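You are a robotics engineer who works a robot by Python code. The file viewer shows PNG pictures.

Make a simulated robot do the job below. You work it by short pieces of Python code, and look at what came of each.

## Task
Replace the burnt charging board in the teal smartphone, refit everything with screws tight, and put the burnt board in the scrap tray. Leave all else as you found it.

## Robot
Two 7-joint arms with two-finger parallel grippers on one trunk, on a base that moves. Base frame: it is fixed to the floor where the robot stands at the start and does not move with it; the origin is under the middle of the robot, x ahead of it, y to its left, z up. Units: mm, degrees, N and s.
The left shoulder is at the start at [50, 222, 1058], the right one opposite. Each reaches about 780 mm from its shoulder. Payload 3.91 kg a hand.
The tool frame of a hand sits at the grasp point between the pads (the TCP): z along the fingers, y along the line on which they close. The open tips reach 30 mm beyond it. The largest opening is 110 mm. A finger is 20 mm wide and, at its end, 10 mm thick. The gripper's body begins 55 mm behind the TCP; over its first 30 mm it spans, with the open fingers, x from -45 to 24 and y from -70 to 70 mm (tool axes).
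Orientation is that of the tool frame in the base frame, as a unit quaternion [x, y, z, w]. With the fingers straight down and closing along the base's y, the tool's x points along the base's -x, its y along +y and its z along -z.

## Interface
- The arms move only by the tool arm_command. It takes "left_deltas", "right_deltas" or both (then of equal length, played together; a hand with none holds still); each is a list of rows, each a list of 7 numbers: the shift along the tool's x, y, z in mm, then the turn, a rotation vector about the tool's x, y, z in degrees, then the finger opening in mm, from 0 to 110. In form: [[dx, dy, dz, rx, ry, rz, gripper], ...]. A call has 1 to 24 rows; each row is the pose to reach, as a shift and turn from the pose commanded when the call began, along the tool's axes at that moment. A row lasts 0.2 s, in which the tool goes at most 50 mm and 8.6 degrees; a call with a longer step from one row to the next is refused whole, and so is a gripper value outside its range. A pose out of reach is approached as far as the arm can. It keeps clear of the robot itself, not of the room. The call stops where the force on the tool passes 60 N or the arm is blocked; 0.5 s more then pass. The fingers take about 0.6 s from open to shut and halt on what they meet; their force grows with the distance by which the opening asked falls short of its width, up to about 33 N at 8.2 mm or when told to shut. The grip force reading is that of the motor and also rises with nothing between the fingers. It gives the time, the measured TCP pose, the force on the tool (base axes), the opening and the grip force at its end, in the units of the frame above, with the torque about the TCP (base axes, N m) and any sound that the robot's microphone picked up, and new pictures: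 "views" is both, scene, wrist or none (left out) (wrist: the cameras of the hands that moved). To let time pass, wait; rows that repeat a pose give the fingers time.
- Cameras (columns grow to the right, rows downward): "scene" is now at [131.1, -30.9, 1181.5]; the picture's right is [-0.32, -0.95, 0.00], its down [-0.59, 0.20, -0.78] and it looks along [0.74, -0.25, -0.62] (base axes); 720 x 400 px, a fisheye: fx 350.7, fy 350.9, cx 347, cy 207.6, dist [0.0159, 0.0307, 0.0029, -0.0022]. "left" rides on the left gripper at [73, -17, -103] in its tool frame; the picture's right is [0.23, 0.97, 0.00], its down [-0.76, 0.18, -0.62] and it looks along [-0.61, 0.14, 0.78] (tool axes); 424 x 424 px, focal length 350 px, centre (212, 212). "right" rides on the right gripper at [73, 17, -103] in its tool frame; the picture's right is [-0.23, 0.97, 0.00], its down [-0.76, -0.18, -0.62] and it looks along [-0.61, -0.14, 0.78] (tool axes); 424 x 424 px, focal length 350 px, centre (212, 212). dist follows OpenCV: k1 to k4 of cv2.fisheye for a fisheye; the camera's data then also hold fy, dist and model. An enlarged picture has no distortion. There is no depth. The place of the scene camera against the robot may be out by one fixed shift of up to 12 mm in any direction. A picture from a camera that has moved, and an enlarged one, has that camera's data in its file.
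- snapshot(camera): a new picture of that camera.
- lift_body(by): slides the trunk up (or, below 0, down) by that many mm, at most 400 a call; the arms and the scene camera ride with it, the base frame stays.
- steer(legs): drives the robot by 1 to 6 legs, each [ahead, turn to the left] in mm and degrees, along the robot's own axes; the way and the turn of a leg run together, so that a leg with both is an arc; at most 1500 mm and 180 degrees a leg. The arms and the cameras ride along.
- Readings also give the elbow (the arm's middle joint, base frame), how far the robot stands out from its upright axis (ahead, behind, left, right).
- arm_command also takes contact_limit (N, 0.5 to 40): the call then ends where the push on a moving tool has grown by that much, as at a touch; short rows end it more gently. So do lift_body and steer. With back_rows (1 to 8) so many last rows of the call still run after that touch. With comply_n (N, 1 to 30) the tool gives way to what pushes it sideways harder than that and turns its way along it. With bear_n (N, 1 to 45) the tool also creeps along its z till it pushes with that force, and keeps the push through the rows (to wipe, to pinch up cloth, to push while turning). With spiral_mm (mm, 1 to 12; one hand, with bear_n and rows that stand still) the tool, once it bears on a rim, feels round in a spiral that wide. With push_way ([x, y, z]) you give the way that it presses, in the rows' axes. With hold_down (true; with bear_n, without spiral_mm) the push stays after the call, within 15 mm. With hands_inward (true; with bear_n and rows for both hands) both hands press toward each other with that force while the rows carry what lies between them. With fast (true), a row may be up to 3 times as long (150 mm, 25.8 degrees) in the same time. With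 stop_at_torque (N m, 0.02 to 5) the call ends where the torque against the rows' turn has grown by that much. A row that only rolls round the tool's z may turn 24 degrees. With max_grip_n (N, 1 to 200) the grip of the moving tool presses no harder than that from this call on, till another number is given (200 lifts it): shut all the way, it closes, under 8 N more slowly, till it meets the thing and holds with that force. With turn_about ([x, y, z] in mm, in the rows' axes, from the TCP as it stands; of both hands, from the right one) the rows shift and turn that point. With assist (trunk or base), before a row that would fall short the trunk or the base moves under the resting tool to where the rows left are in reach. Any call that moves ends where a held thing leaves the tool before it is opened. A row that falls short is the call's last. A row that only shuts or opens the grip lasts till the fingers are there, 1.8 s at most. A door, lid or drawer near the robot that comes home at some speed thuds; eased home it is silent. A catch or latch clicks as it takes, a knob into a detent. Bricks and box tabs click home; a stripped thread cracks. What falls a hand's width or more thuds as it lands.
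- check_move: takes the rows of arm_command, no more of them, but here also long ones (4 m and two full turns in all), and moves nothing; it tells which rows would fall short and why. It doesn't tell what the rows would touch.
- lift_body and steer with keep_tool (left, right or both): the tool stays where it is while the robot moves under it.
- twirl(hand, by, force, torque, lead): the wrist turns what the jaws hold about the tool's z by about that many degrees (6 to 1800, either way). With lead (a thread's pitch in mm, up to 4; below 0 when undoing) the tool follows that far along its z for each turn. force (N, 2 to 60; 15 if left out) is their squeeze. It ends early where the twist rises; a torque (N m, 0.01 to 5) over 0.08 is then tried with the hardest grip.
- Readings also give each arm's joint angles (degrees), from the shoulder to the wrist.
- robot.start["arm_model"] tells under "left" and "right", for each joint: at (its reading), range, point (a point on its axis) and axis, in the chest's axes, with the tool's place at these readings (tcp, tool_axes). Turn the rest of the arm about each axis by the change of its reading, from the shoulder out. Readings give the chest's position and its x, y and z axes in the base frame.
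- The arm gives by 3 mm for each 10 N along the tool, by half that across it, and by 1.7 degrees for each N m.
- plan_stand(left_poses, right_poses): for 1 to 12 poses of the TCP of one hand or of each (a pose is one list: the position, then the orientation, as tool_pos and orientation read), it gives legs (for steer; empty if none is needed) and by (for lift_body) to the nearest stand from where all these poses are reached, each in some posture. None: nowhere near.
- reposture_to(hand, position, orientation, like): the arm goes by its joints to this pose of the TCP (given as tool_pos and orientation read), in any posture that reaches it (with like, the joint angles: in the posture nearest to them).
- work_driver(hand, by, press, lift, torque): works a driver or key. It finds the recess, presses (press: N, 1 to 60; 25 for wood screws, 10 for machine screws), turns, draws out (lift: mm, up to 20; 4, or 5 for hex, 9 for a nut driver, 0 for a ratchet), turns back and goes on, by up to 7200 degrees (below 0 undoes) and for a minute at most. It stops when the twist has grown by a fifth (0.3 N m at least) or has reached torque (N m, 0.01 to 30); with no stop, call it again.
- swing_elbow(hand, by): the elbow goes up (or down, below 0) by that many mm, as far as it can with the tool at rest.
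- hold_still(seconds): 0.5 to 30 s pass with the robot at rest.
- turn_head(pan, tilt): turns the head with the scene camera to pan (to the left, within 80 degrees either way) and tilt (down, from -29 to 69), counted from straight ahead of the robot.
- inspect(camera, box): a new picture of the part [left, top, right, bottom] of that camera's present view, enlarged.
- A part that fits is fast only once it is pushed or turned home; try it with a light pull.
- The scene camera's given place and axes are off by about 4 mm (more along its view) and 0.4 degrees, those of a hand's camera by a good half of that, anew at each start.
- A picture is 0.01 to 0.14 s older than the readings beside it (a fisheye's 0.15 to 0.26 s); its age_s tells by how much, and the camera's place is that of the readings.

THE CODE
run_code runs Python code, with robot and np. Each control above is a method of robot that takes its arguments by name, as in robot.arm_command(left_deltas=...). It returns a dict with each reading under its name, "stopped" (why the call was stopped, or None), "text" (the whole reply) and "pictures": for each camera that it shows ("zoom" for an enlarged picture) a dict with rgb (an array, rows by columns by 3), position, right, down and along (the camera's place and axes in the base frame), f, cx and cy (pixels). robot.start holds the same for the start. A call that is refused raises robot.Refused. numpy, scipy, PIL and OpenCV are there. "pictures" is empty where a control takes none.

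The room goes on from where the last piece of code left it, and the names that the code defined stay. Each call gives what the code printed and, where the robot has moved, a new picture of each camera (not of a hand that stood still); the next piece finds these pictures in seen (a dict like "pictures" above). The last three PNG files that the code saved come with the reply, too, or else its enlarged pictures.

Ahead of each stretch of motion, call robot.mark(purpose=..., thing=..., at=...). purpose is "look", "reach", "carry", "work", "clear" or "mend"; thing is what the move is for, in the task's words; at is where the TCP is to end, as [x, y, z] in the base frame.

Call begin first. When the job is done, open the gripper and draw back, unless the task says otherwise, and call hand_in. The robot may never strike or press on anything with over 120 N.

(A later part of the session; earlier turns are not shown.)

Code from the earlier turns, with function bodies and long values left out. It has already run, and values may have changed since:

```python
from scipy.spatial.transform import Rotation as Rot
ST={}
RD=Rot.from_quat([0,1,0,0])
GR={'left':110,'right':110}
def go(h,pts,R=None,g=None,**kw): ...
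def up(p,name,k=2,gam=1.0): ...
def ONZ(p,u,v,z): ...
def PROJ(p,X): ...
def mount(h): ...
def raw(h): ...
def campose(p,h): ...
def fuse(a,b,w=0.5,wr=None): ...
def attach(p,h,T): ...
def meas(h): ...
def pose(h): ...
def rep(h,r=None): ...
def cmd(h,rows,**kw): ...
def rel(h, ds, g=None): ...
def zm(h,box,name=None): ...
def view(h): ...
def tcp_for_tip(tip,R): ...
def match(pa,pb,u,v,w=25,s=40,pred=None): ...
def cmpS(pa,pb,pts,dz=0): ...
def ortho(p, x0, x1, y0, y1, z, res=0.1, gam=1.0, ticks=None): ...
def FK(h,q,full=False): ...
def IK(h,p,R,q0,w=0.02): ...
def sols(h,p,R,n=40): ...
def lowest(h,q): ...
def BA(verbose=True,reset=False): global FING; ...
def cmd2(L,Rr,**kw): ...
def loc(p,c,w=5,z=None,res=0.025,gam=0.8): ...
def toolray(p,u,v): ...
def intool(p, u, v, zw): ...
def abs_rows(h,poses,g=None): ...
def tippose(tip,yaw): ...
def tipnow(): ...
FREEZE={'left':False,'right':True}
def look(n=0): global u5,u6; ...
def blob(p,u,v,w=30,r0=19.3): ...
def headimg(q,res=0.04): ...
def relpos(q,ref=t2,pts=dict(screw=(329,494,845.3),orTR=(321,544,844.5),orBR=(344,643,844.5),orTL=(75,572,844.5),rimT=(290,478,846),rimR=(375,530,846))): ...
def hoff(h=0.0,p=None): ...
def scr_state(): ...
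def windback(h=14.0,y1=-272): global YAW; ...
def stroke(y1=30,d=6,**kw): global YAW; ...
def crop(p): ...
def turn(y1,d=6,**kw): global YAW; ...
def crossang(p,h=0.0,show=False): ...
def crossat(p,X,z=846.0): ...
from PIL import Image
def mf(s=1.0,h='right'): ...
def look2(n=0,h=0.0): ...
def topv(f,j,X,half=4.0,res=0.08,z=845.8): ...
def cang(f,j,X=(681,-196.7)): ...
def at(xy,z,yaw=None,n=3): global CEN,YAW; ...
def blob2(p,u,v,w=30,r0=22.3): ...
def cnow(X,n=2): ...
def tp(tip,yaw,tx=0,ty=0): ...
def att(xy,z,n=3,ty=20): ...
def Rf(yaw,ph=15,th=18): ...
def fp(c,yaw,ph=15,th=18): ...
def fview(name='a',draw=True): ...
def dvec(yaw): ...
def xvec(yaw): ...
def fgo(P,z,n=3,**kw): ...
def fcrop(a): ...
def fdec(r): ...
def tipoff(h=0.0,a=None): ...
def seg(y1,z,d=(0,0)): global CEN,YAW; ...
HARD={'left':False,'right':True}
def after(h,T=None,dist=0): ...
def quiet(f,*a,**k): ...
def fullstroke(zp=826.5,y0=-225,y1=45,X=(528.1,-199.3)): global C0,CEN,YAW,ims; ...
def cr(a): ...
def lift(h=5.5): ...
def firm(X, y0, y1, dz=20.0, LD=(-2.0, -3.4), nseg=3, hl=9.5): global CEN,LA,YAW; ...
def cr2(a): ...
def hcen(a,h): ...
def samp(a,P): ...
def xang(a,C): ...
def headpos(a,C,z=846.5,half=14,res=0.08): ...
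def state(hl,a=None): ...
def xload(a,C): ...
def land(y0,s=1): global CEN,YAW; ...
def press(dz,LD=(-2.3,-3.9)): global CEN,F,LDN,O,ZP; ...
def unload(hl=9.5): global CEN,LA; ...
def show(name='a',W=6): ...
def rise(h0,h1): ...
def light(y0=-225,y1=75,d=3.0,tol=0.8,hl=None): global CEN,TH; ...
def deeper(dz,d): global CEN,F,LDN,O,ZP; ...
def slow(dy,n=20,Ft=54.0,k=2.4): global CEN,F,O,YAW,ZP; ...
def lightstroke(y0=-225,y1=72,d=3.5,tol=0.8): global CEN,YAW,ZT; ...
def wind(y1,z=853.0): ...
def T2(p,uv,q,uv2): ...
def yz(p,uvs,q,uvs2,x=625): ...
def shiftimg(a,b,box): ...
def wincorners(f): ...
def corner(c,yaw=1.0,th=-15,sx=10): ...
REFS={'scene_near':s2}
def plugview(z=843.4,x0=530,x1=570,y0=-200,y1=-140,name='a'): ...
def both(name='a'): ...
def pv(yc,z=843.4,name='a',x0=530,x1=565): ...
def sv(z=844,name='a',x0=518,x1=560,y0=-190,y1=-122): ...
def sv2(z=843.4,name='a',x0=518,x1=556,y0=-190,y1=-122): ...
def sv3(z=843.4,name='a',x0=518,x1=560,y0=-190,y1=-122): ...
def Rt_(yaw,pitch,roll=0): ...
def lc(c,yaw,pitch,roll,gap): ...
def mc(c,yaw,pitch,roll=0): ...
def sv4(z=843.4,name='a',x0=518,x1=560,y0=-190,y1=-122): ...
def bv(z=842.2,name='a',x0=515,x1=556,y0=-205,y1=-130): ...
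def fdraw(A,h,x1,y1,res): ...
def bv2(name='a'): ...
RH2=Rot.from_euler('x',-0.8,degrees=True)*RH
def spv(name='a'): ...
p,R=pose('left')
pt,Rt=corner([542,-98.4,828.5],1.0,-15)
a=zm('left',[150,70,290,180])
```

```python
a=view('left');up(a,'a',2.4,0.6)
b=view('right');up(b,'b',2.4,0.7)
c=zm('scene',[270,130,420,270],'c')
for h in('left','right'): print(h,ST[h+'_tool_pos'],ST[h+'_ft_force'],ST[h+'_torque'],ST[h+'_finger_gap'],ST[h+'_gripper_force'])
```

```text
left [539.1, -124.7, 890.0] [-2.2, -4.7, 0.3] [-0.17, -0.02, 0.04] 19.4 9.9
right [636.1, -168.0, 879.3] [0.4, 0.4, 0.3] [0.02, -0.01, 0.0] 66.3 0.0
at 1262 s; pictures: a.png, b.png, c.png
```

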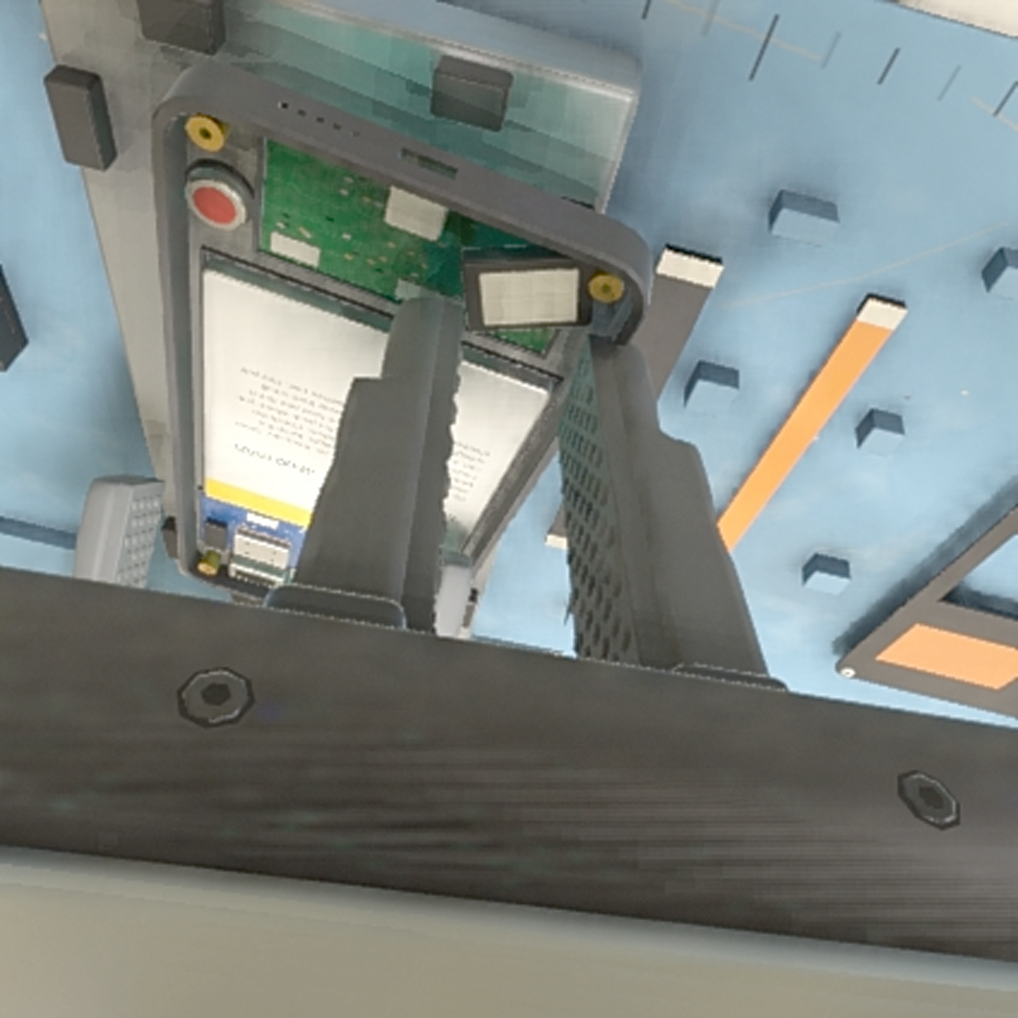

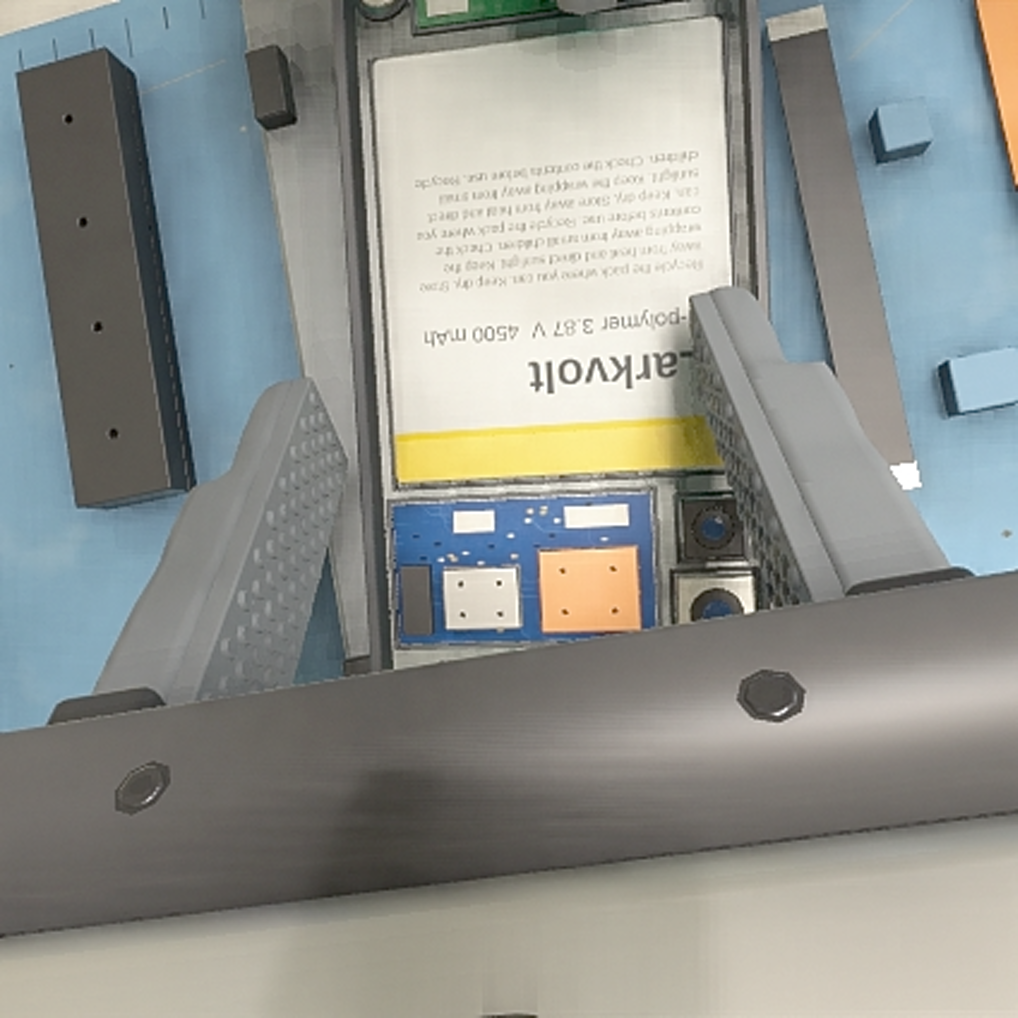

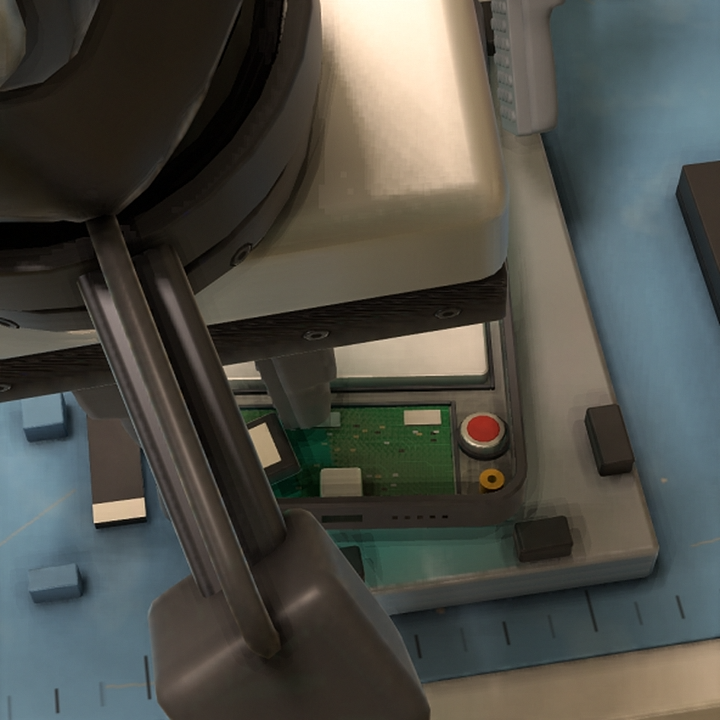

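```python
from scipy.optimize import least_squares
PC=np.array([604,-166.4,838.])
def phone_fit(obs,x0=np.zeros(6)):
    def T(x,P): return PC+Rot.from_rotvec(x[3:],degrees=True).apply(np.array(P,float)-PC)+x[:3]
    def f(x): return np.concatenate([(np.array(PROJ(p,T(x,P)))-np.array(uv))*w for p,uv,P,w in obs])
    s=least_squares(f,x0);print('res',np.round(s.fun,1));return s.x,T
k=1/2.4
o=lambda u,v:((u+0.5)*k-0.5,(v+0.5)*k-0.5)
obs=[(a,o(605,288),[527.05,-136.3,844.2],1),(a,o(205,132),[528.1,-199.3,844.2],1),(a,o(208,563),[680.7,-196.4,844.2],1),(a,o(216,206),[542.2,-198.9,841.9],1)]
obsR=[(b,o(*uv),P,1) for uv,P in (((614,569),[656.5,-157.8,843.5]),((563,569),[656.7,-167.2,843.5]),((617,611),[664.6,-157.6,843.5]),((566,611),[664.7,-167,843.5]),((499,584),[659,-179.6,843]),((461,584),[659.1,-187.1,843]),((374,60),[557,-200.5,842.7]),((718,17),[556,-135.6,842.7]),((397,485),[638.3,-199.4,842.7]))]
for ob in (obs,obsR,obs+obsR):
    x,T=phone_fit(ob);print(np.round(x,1))
    print(' bottom corners',[np.round(T(x,P),1).tolist() for P in ([521,-130,838],[522.3,-205.5,838],[685.5,-127.5,838],[687,-203,838])])
XP=x;Rp=Rot.from_rotvec(x[3:],degrees=True)
inv=lambda Q:PC+Rp.inv().apply(np.array(Q)-PC-x[:3])
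p,R=pose('left')
for s in(1,-1): print([np.round(inv(p+R.apply([xx,s*yy,30])),1).tolist() for xx,yy in((10,9.7),(10,19.7),(-10,9.7),(-10,19.7))])
p,R=pose('right')
for s in(1,-1): print([np.round(inv(p+R.apply([-10,s*yy,30])),1).tolist() for yy in(33.1,43.1)])
```

```text
res [ 0.1  0.1  0.8  1.7  0.3  0.3 -1.1 -2.1]
[-4.4  8.7  8.1 -0.6  5.9 -8. ]
 bottom corners [[522.9, -110.1, 853.9], [513.8, -185.1, 855.0], [685.3, -130.4, 837.2], [676.4, -205.4, 838.3]]
res [-0.4 -0.1  0.3  0.8 -0.6  0.   0.1  0.6  0.6 -0.1  0.6  0.4 -0.2  0.  -0.2  0.   0.  -1.7]
[-5.5 10.8  7.7 -0.4  5.2 -7.7]
 bottom corners [[521.4, -108.4, 852.6], [512.7, -183.4, 853.6], [684.1, -127.9, 837.9], [675.6, -202.9, 838.8]]
res [ 2.5 -0.4  1.5  1.7  3.7  0.1  0.  -2.  -0.9  0.3 -0.2  1.3 -1.   0.3 -0.2  1.   0.3  0.5  0.4  1.2 -3.  -0.3 -1.8 -1.5 -0.6 -0.7]
[-5.3 10.3  8.3 -0.3  6.4 -7.3]
 bottom corners [[521.5, -109.5, 855.0], [513.2, -184.5, 855.8], [684.0, -127.9, 836.9], [675.9, -203.0, 837.7]]
[[538.3, -136.4, 843.9], [537.3, -126.5, 842.9], [556.7, -133.8, 851.2], [555.7, -123.9, 850.2]]
[[540.2, -155.6, 845.9], [541.2, -165.5, 846.9], [558.7, -153.0, 853.2], [559.7, -162.8, 854.3]]
[[624.6, -141.3, 844.7], [623.2, -131.4, 844.6]]
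[[634.0, -206.9, 845.1], [635.4, -216.7, 845.2]]
at 1262 s; pictures: none, as the robot has not moved
```

```python
a1=zm('left',[170,85,290,175]);up(a1,'a',2.4,0.5)
b1=zm('right',[230,0,340,40]);up(b1,'b',2,0.6)
print(ST['left_joint angles'],ST['left_orientation'])
```

```text
[105.4, 15.9, -98.4, 131.1, -98.0, 78.3, -62.8] [0.001, 0.99, -0.053, 0.132]
at 1262 s; pictures: a.png, b.png
```

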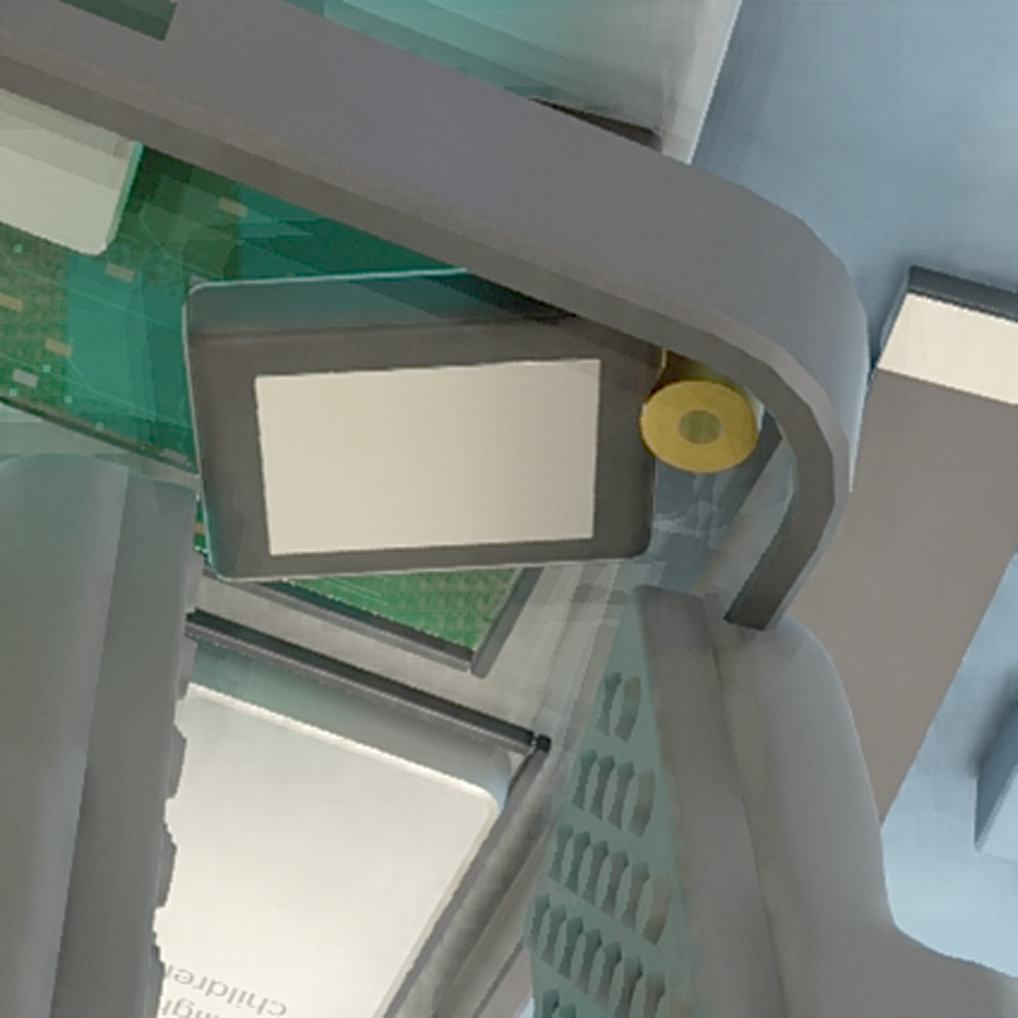

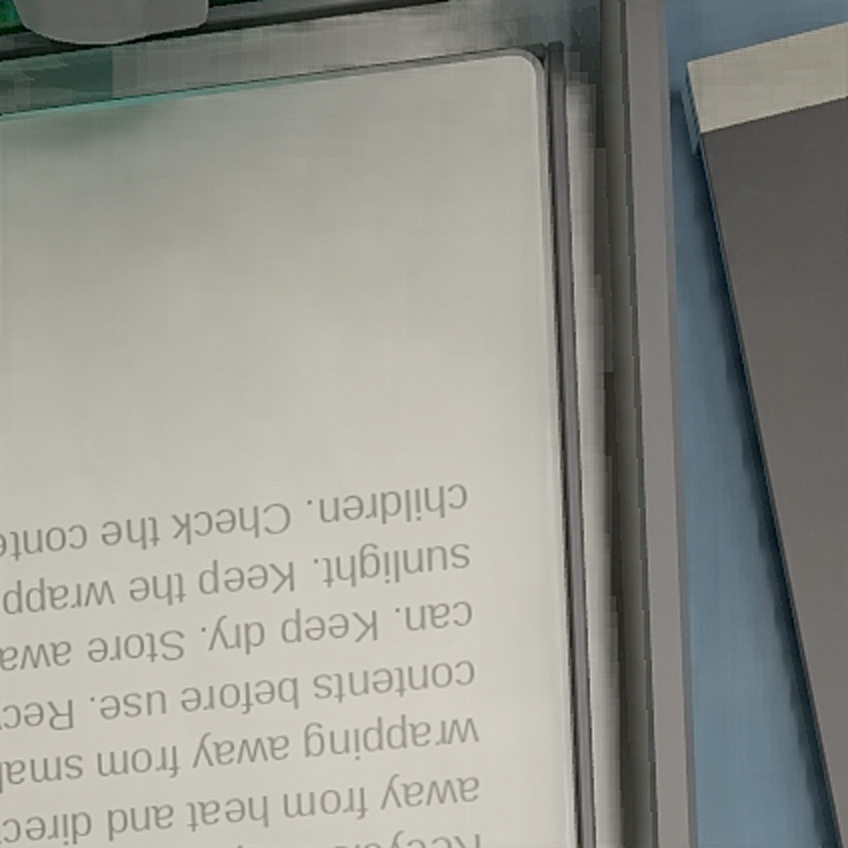

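```python
robot.mark(purpose='mend',thing='teal smartphone (back into its holder)',at=[533,-146,884])
r=cmd('right',rel('right',[[0,0,3],[0,0,7],[0,0,9]]))
xL=np.array([-4.7,9.3,8.0,-0.5,5.7,-7.9])
def PT(x): return Rot.from_rotvec(x[3:],degrees=True),PC+x[:3]-Rot.from_rotvec(x[3:],degrees=True).apply(PC)   # P -> R P + t
R0_,t0_=PT(xL);E=np.array([686.5,-165,838.])
def tilt(th):
    R=Rot.from_euler('y',th,degrees=True);return R,E-R.apply(E)
FREEZE['left']=True;HARD['left']=True
p,R=pose('left')
ph,Rh=R0_.inv().apply(p-t0_),R0_.inv()*R    # hand in the phone's nominal frame
print(ph,(Rh*RD.inv()).as_euler('zxy',degrees=True))
R1,t1=tilt(3.6);p1,Rr1=R1.apply(ph)+t1,R1*Rh;print(p1)
seq=[]
for kk,kz in zip((0.08,0.25,0.45,0.65,0.83,0.95,1,1),(0,0,0.1,0.25,0.5,0.8,1,1)):
    q=p+(p1-p)*[kk,kk,kz];seq.append((q,R*Rot.from_rotvec((R.inv()*Rr1).as_rotvec()*kk)))
rows=abs_rows('left',seq,17)
print(robot.check_move(left_deltas=rows)['text'])
```

```text
right read [ 636.8 -170.1  889. ] [ 0.59 -0.71 41.73] F [0.4, 0.3, 0.1] T [-0.01, 0.0, -0.01] gap 66.3 gf 0.0 t 1262.5 stopped: None
   > stops so far: 1, the hardest at 62 N
  !! off by [ 1.38 -3.4  -0.04]
   meas-cmd [ 1.38 -3.4  -0.04] est [ 637.42 -170.12  888.47] [ 0.57 -0.76 41.79]
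[ 536.64 -142.81  877.37] [  8.04  -3.04 -21.51]
[ 539.41 -142.81  886.7 ]
every row is in reach
at 1262 s; pictures: scene, right
```

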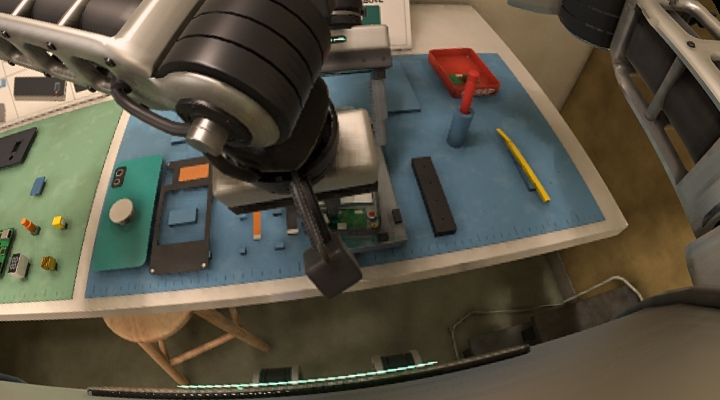

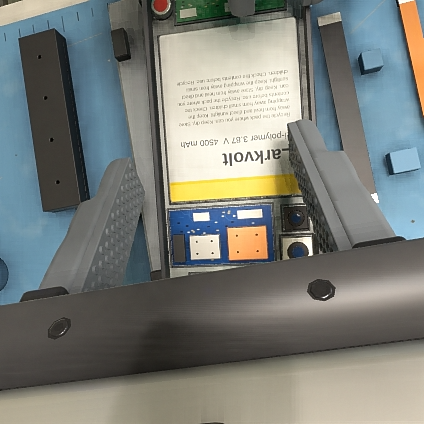

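```python
r=cmd('left',rows,contact_limit=15)
a=view('left');up(a,'a',2.4,0.6)
b=view('right');up(b,'b',2.4,0.7)
c=zm('scene',[295,170,420,265],'c')
```

```text
left read [ 540.8 -142.6  884.2] [  7.78  -2.97 -17.73] F [-0.5, 0.0, -0.6] T [-0.04, -0.06, 0.01] gap 19.3 gf 9.6 t 1264.2 stopped: None
   > stops so far: 1, the hardest at 62 N
at 1264 s; pictures: scene, left, a.png, b.png, c.png
```

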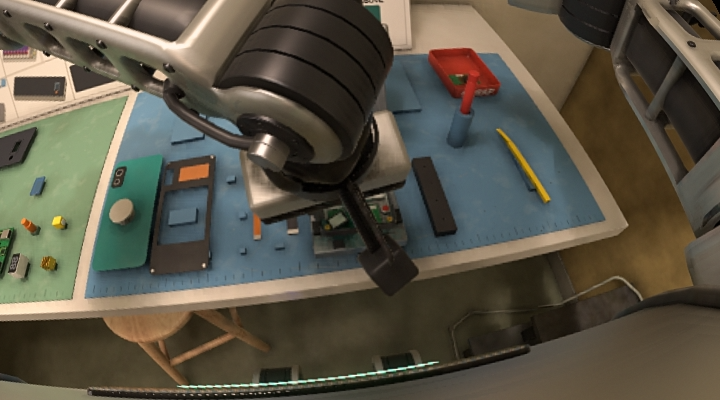

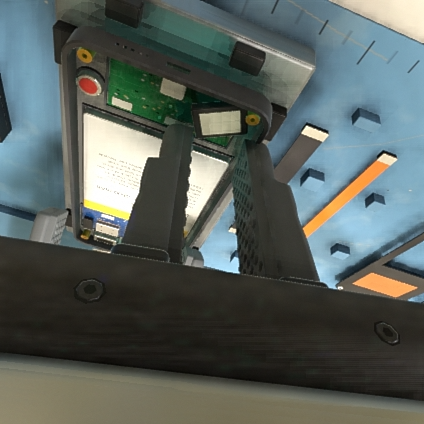

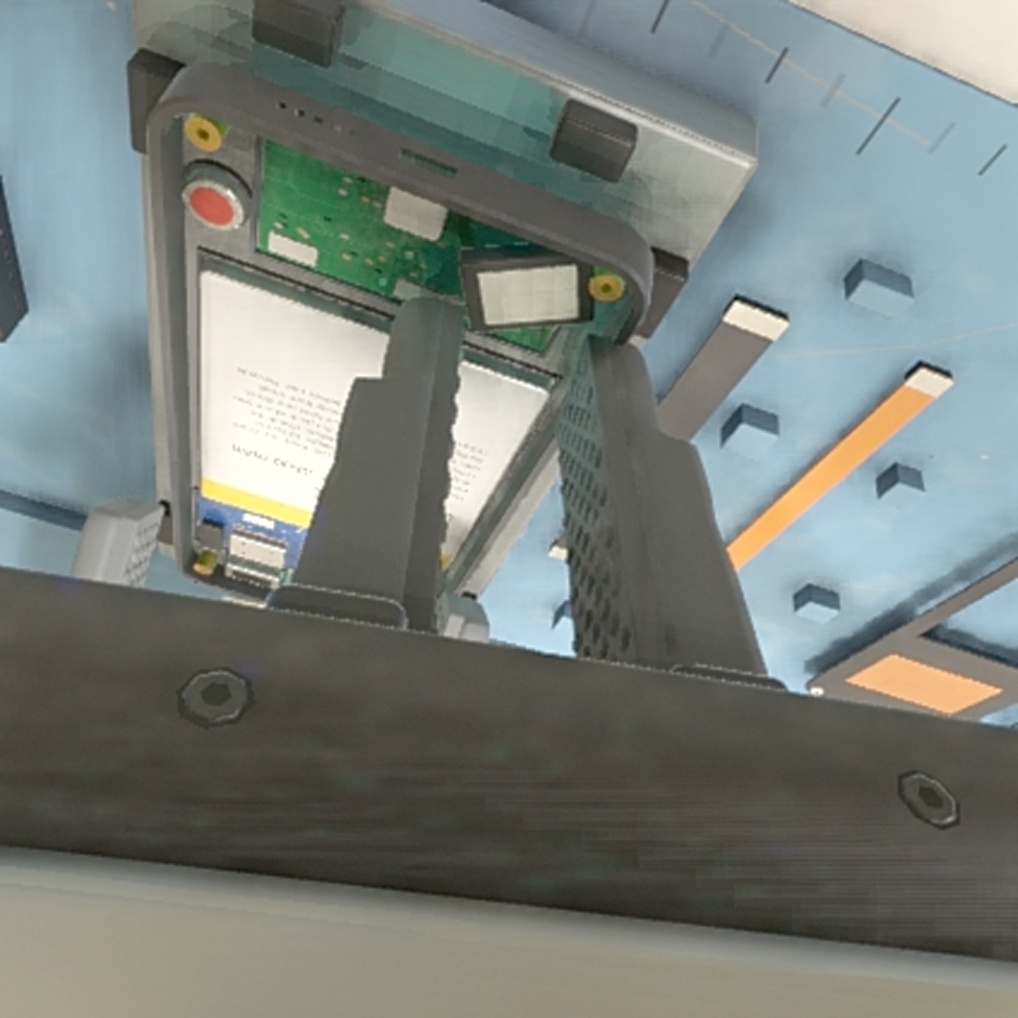

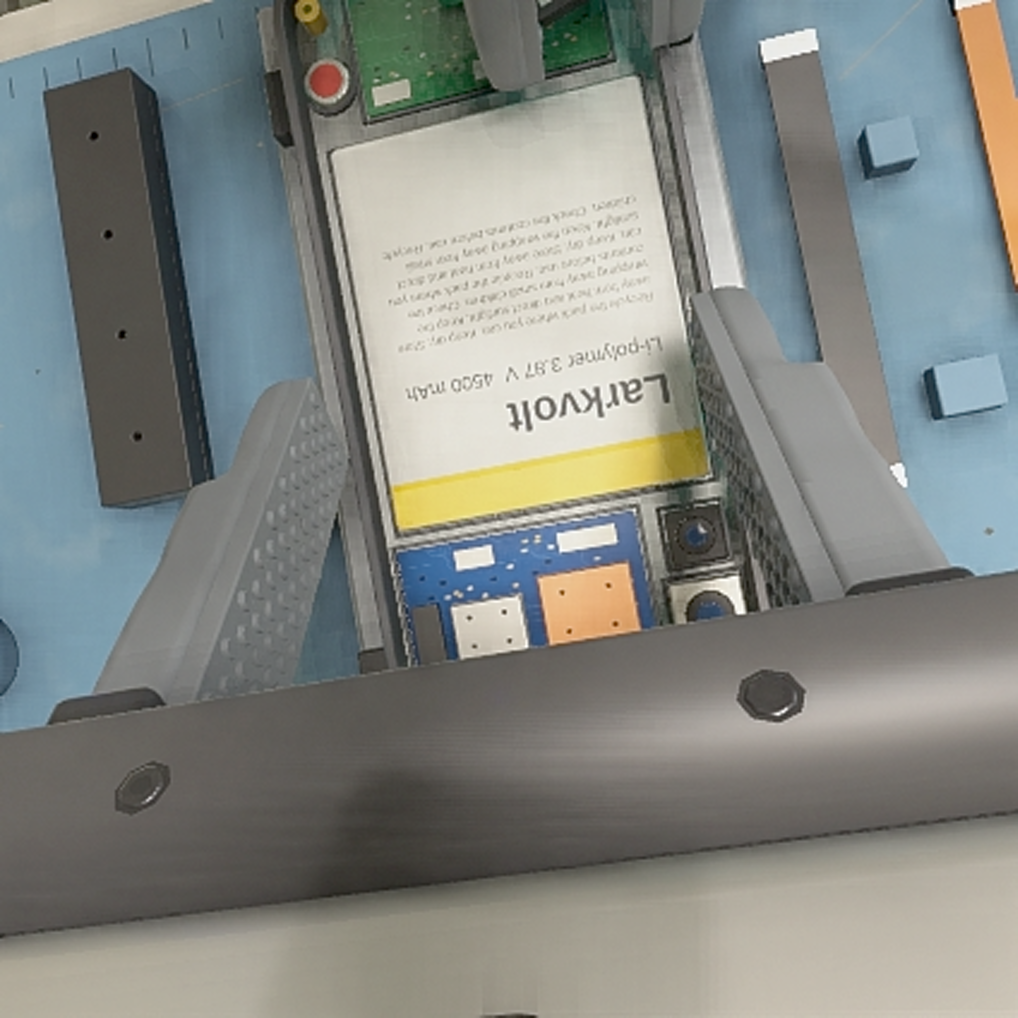

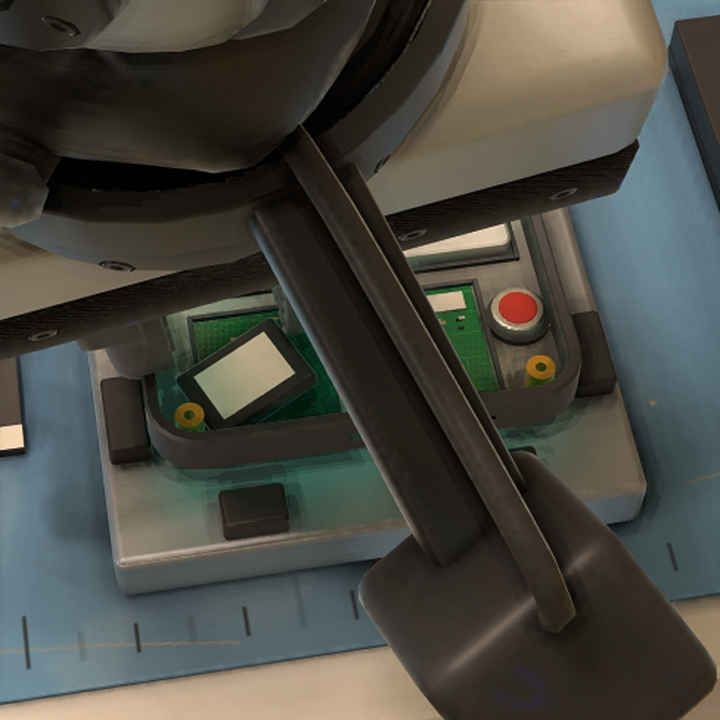

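```python
obsR=[(b,o(*uv),P,1) for uv,P in (((611,585),[656.5,-157.8,843.5]),((562,593),[656.7,-167.2,843.5]),((619,623),[664.6,-157.6,843.5]),((569,631),[664.7,-167,843.5]),((504,612),[659,-179.6,843]),((469,618),[659.1,-187.1,843]),((331,152),[557,-200.5,842.7]),((639,76),[556,-135.6,842.7]),((395,534),[638.3,-199.4,842.7]),((710,478),[637.6,-134.6,842.7]),((327,80),[542.2,-198.9,841.9]))]
obsS=[(c,(190,415),[527.05,-136.3,844.2],0.3),(c,(541,369),[528.1,-199.3,844.2],0.3),(c,(518,307),[542.2,-198.9,841.9],0.3)]
obsL=[(a,o(605,287),[527.05,-136.3,844.2],1),(a,o(203,133),[528.1,-199.3,844.2],1),(a,o(204,562),[680.7,-196.4,844.2],1),(a,o(213,207),[542.2,-198.9,841.9],1)]
for ob in (obsR,obsL,obsR+obsS):
    x,T=phone_fit(ob);print(np.round(x,1))
    print(' bottom corners',[np.round(T(x,P),1).tolist() for P in ([521,-130,838],[522.3,-205.5,838],[685.5,-127.5,838],[687,-203,838])])
for z in (844.2,850,853): print(z,np.round(ONZ(c,190,415,z),1),np.round(ONZ(c,541,369,z),1))
A=ortho(c,505,560,-220,-115,844,0.1,0.55,5);B=ortho(REFS['scene_empty'],505,560,-220,-115,844,0.1,0.55,5);Image.fromarray(np.vstack([A,B])).save('a.png')
d=zm('right',[130,160,330,290]);Image.fromarray(np.vstack([ortho(d,630,690,-220,-115,843.4,0.1,0.7,5)])).save('b.png')
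```

```text
res [-0.9  0.4  0.5  0.4 -1.2  1.   0.6  0.6  0.7  0.7  0.6  0.6 -0.2 -1.  -0.7  0.2  1.  -1.8 -0.7 -1.2  0.4  0.3]
[ 0.2 -1.4  4.3 -1.4  3.4 -0.1]
 bottom corners [[521.4, -131.1, 846.4], [522.6, -206.6, 848.1], [685.6, -129.1, 836.4], [687.0, -204.6, 838.2]]
res [ 0.1  0.1  0.7  1.7  0.2  0.4 -1.  -2.2]
[ 0.3 -1.2  5.3 -1.1  4.  -0.4]
 bottom corners [[521.8, -130.5, 848.3], [522.6, -206.0, 849.7], [685.9, -129.4, 836.9], [686.9, -204.9, 838.3]]
res [-0.9  0.7  0.5  0.5 -1.3  1.2  0.5  0.8  0.7  0.7  0.6  0.5  0.8 -1.5  0.5  0.1  1.3 -2.  -0.4 -0.7  1.4 -0.3  0.9  0.3  1.1 -1.   2.3  0.8]
[ 0.3 -1.1  4.3 -1.2  3.7 -0.5]
 bottom corners [[521.7, -130.4, 846.9], [522.5, -205.9, 848.4], [685.9, -129.3, 836.2], [686.8, -204.8, 837.6]]
844.2 [ 533.2 -136.2  844.2] [ 533.6 -201.   844.2]
850 [ 529.9 -136.1  850. ] [ 530.3 -199.7  850. ]
853 [ 528.2 -136.1  853. ] [ 528.6 -199.   853. ]
at 1264 s; pictures: a.png, b.png
```

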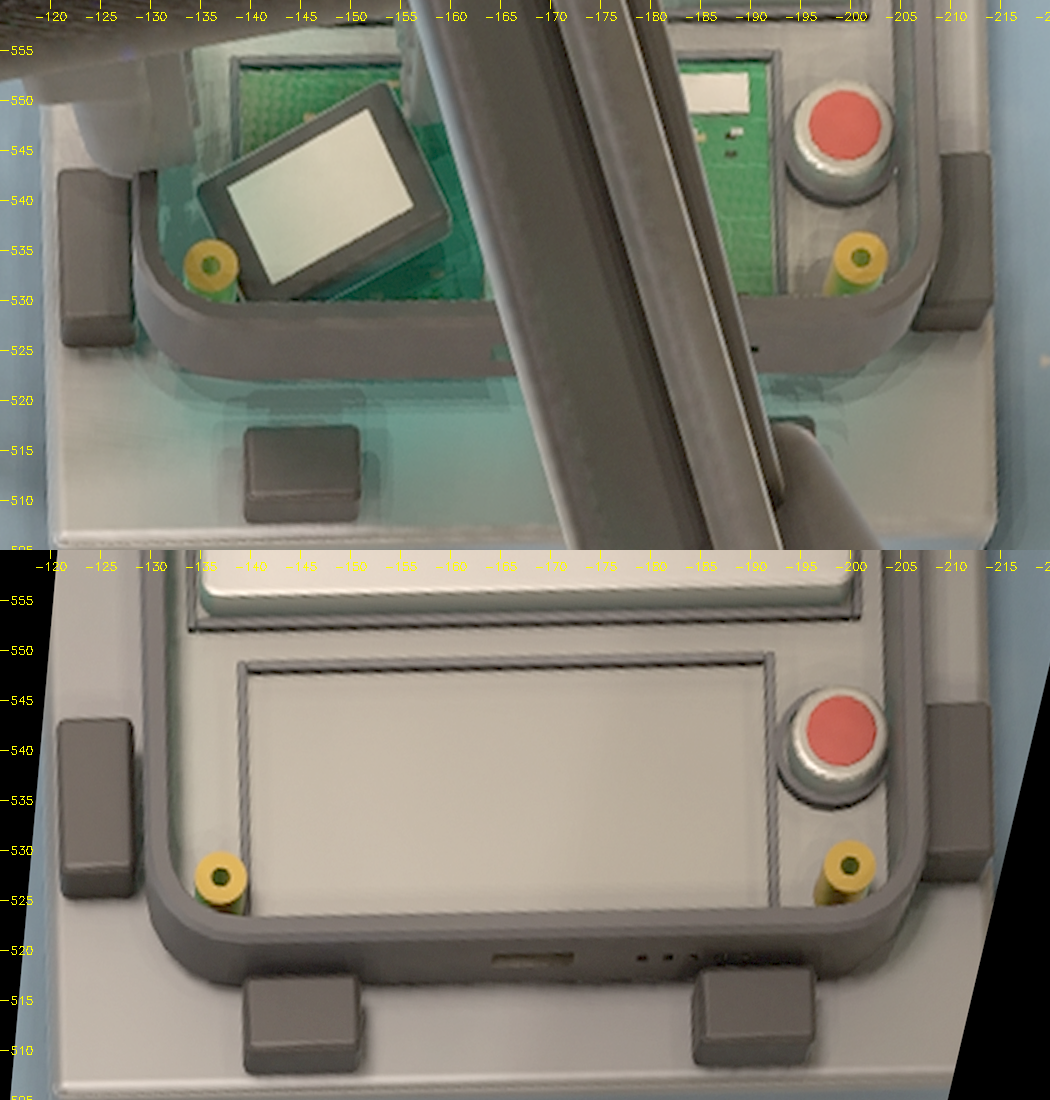

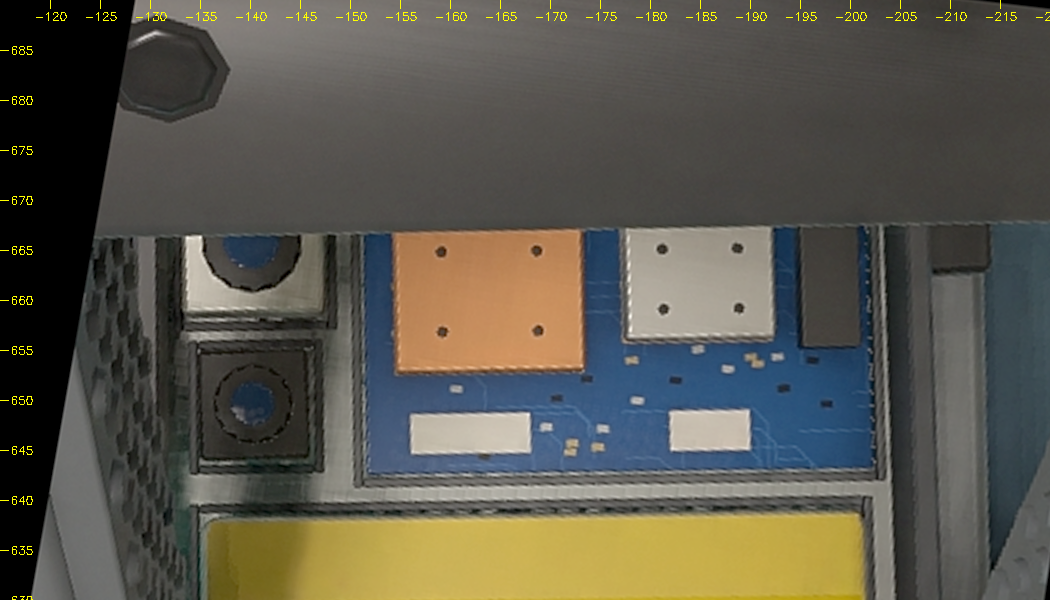

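```python
def hp(th,d=(0,0,0)):
    R1,t1=tilt(th);return R1.apply(ph)+t1+np.array(d,float),R1*Rh
seq=[hp(th,(0.2,-0.6,0)) for th in (3.3,2.8,2.4,2.1,1.8,1.5,1.2,0.9,0.6,0.3,0,-0.3)]
r=cmd('left',abs_rows('left',seq,17),contact_limit=4)
def phv(name='a'):
    c=zm('scene',[300,180,415,260])
    A=ortho(c,505,555,-220,-115,844,0.1,0.55,5);B=ortho(REFS['scene_empty'],505,555,-220,-115,844,0.1,0.55,5);Image.fromarray(np.vstack([A,B])).save(name+'.png');return c
c=phv();a=view('left');up(a,'b',2.4,0.6)
```

```text
left read [ 536.6 -144.5  876. ] [  7.63  -2.63 -21.67] F [0.1, -0.5, 1.1] T [0.03, -0.04, 0.02] gap 19.7 gf 9.6 t 1267.4 stopped: stopped in row 12 (left hand): the force on the tool changed by as much as was asked; the commanded pose now lies on the row's line, as far along as the tool got
   > stops so far: 1, the hardest at 62 N
   > stopped in row 12 (left hand): the force on the tool changed by as much as was asked; the commanded pose now lies on the row's line, as far along as the tool got
   est [ 537.19 -144.07  876.46]
at 1267 s; pictures: scene, left, a.png, b.png
```

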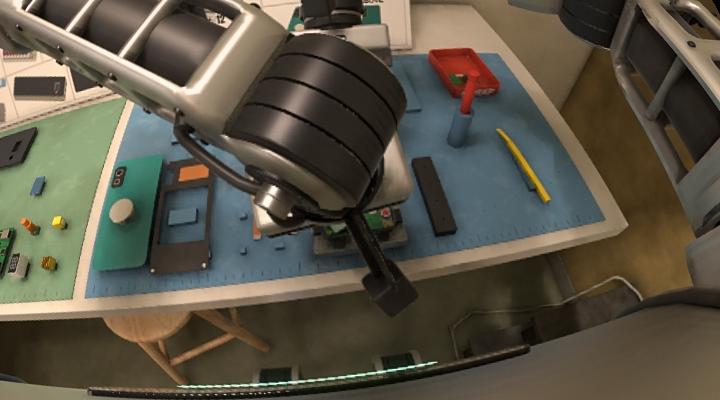

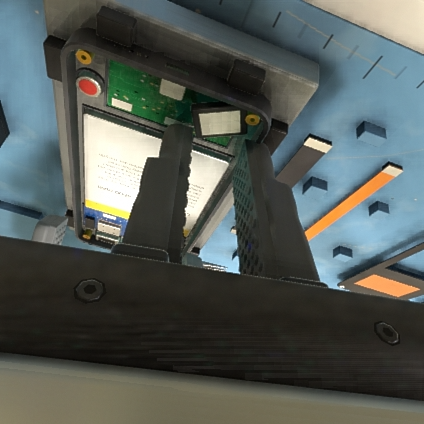

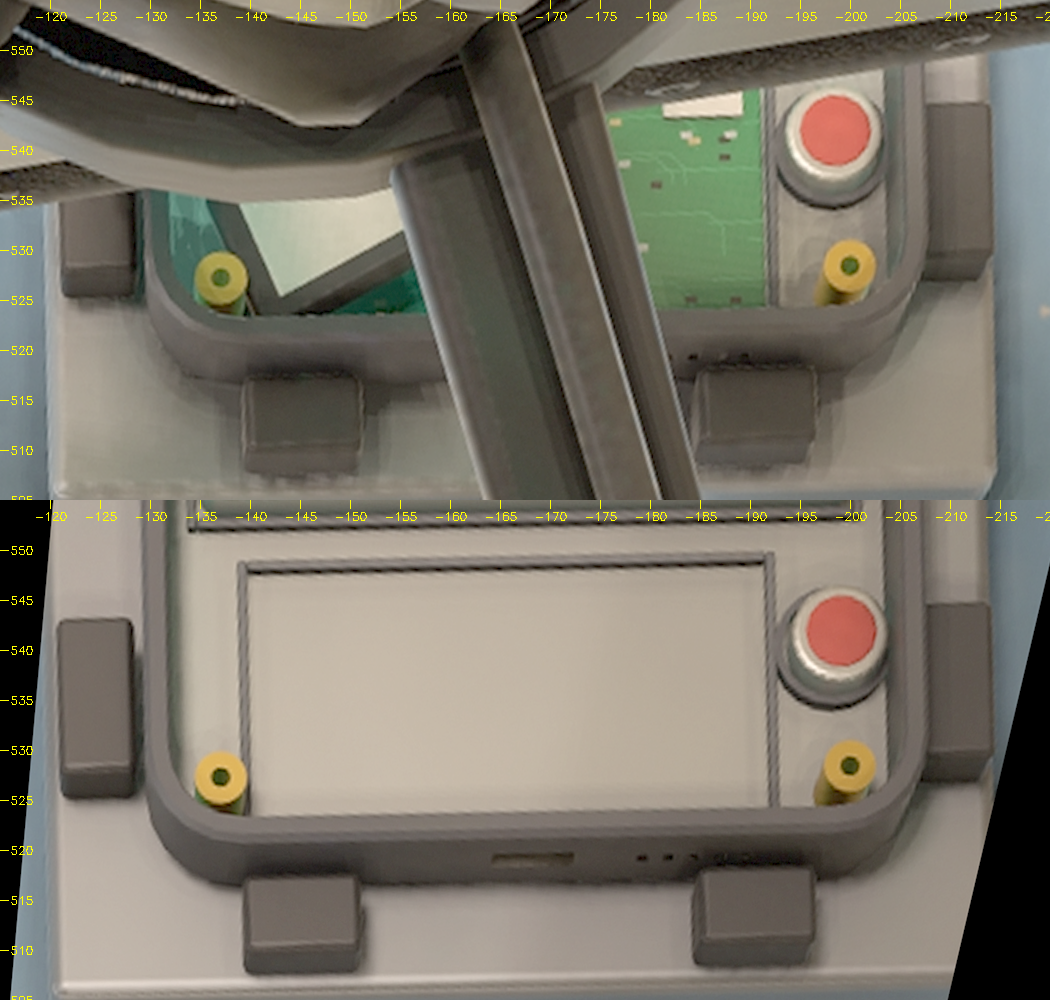

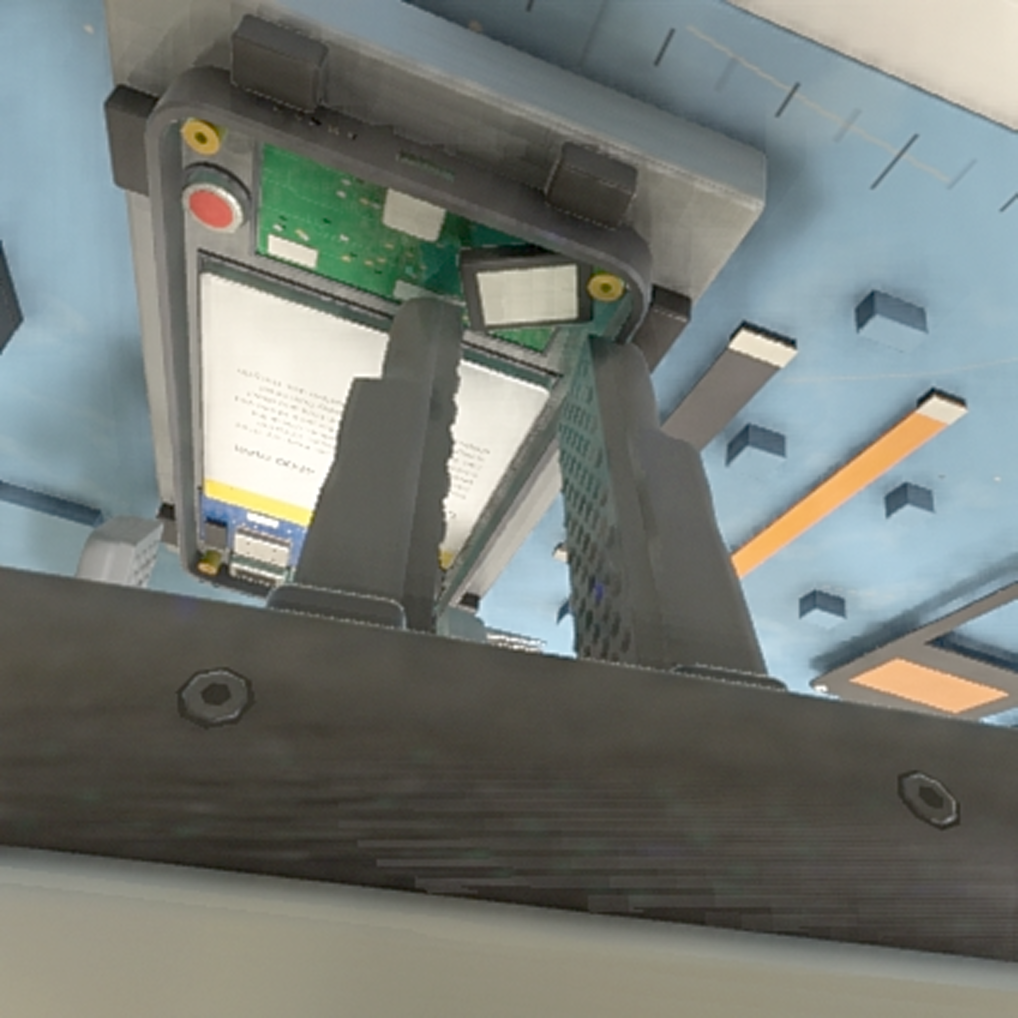

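```python
robot.mark(purpose='mend',thing='teal smartphone (hold it down, free the fingertip)',at=[631,-166.6,876])
pH=np.array([617,-166.8,846.9])-RH2.apply([-10,0,30])
r=cmd('right',abs_rows('right',[(pH+[2,-0.5,z],RH2) for z in (9,5,2,-1,-3)]))
p,R=pose('right');pw=[float(v) for v in R.inv().apply([0,0,-1])]
r=cmd('right',[[0,0,0,0,0,0,GR['right']]]*8,bear_n=35,hold_down=True,push_way=pw)
r=cmd('left',rel('left',[[0,-0.4,0],[0.1,-1.1,0],[0.2,-1.6,0],[0.2,-1.6,0],[0.2,-1.6,0],[0.2,-1.6,0]],23))
a1=zm('left',[170,85,290,175]);up(a1,'a',2,0.5);b=view('right');up(b,'b',2,0.7)
```

```text
right read [ 631.4 -165.2  874.5] [ 0.73 -0.65 41.94] F [-0.8, -1.3, 8.1] T [0.24, 0.11, 0.04] gap 66.1 gf 0.1 t 1268.6 stopped: None
   > stops so far: 1, the hardest at 62 N
   meas-cmd [-0.29  2.    2.39] est [ 631.64 -167.07  872.88] [ 0.46 -0.59 42.  ]
right read [ 632.3 -165.8  874.7] [ 1.45 -0.08 42.96] F [-2.7, -6.1, 35.3] T [0.33, 0.53, 0.16] gap 66.1 gf 0.1 t 1270.4 stopped: None
   > left_mean force: [2.61, 0.83, -0.6]
   > right_mean force: [-2.23, -4.49, 30.07]
   > right_still pressing with: 35
   > stops so far: 1, the hardest at 62 N
   est [ 631.99 -165.87  873.92]
left read [ 537.9 -144.8  874.8] [  7.4   -2.67 -21.78] F [2.5, 1.3, 0.1] T [0.06, -0.14, -0.24] gap 22.8 gf 0.8 t 1271.8 stopped: None
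   > left_mean force: [2.88, 1.03, 0.71]
   > right_mean force: [-2.33, -4.43, 34.15]
   > right_still pressing with: 35
   > stops so far: 1, the hardest at 62 N
at 1272 s; pictures: scene, right, left, a.png, b.png
```

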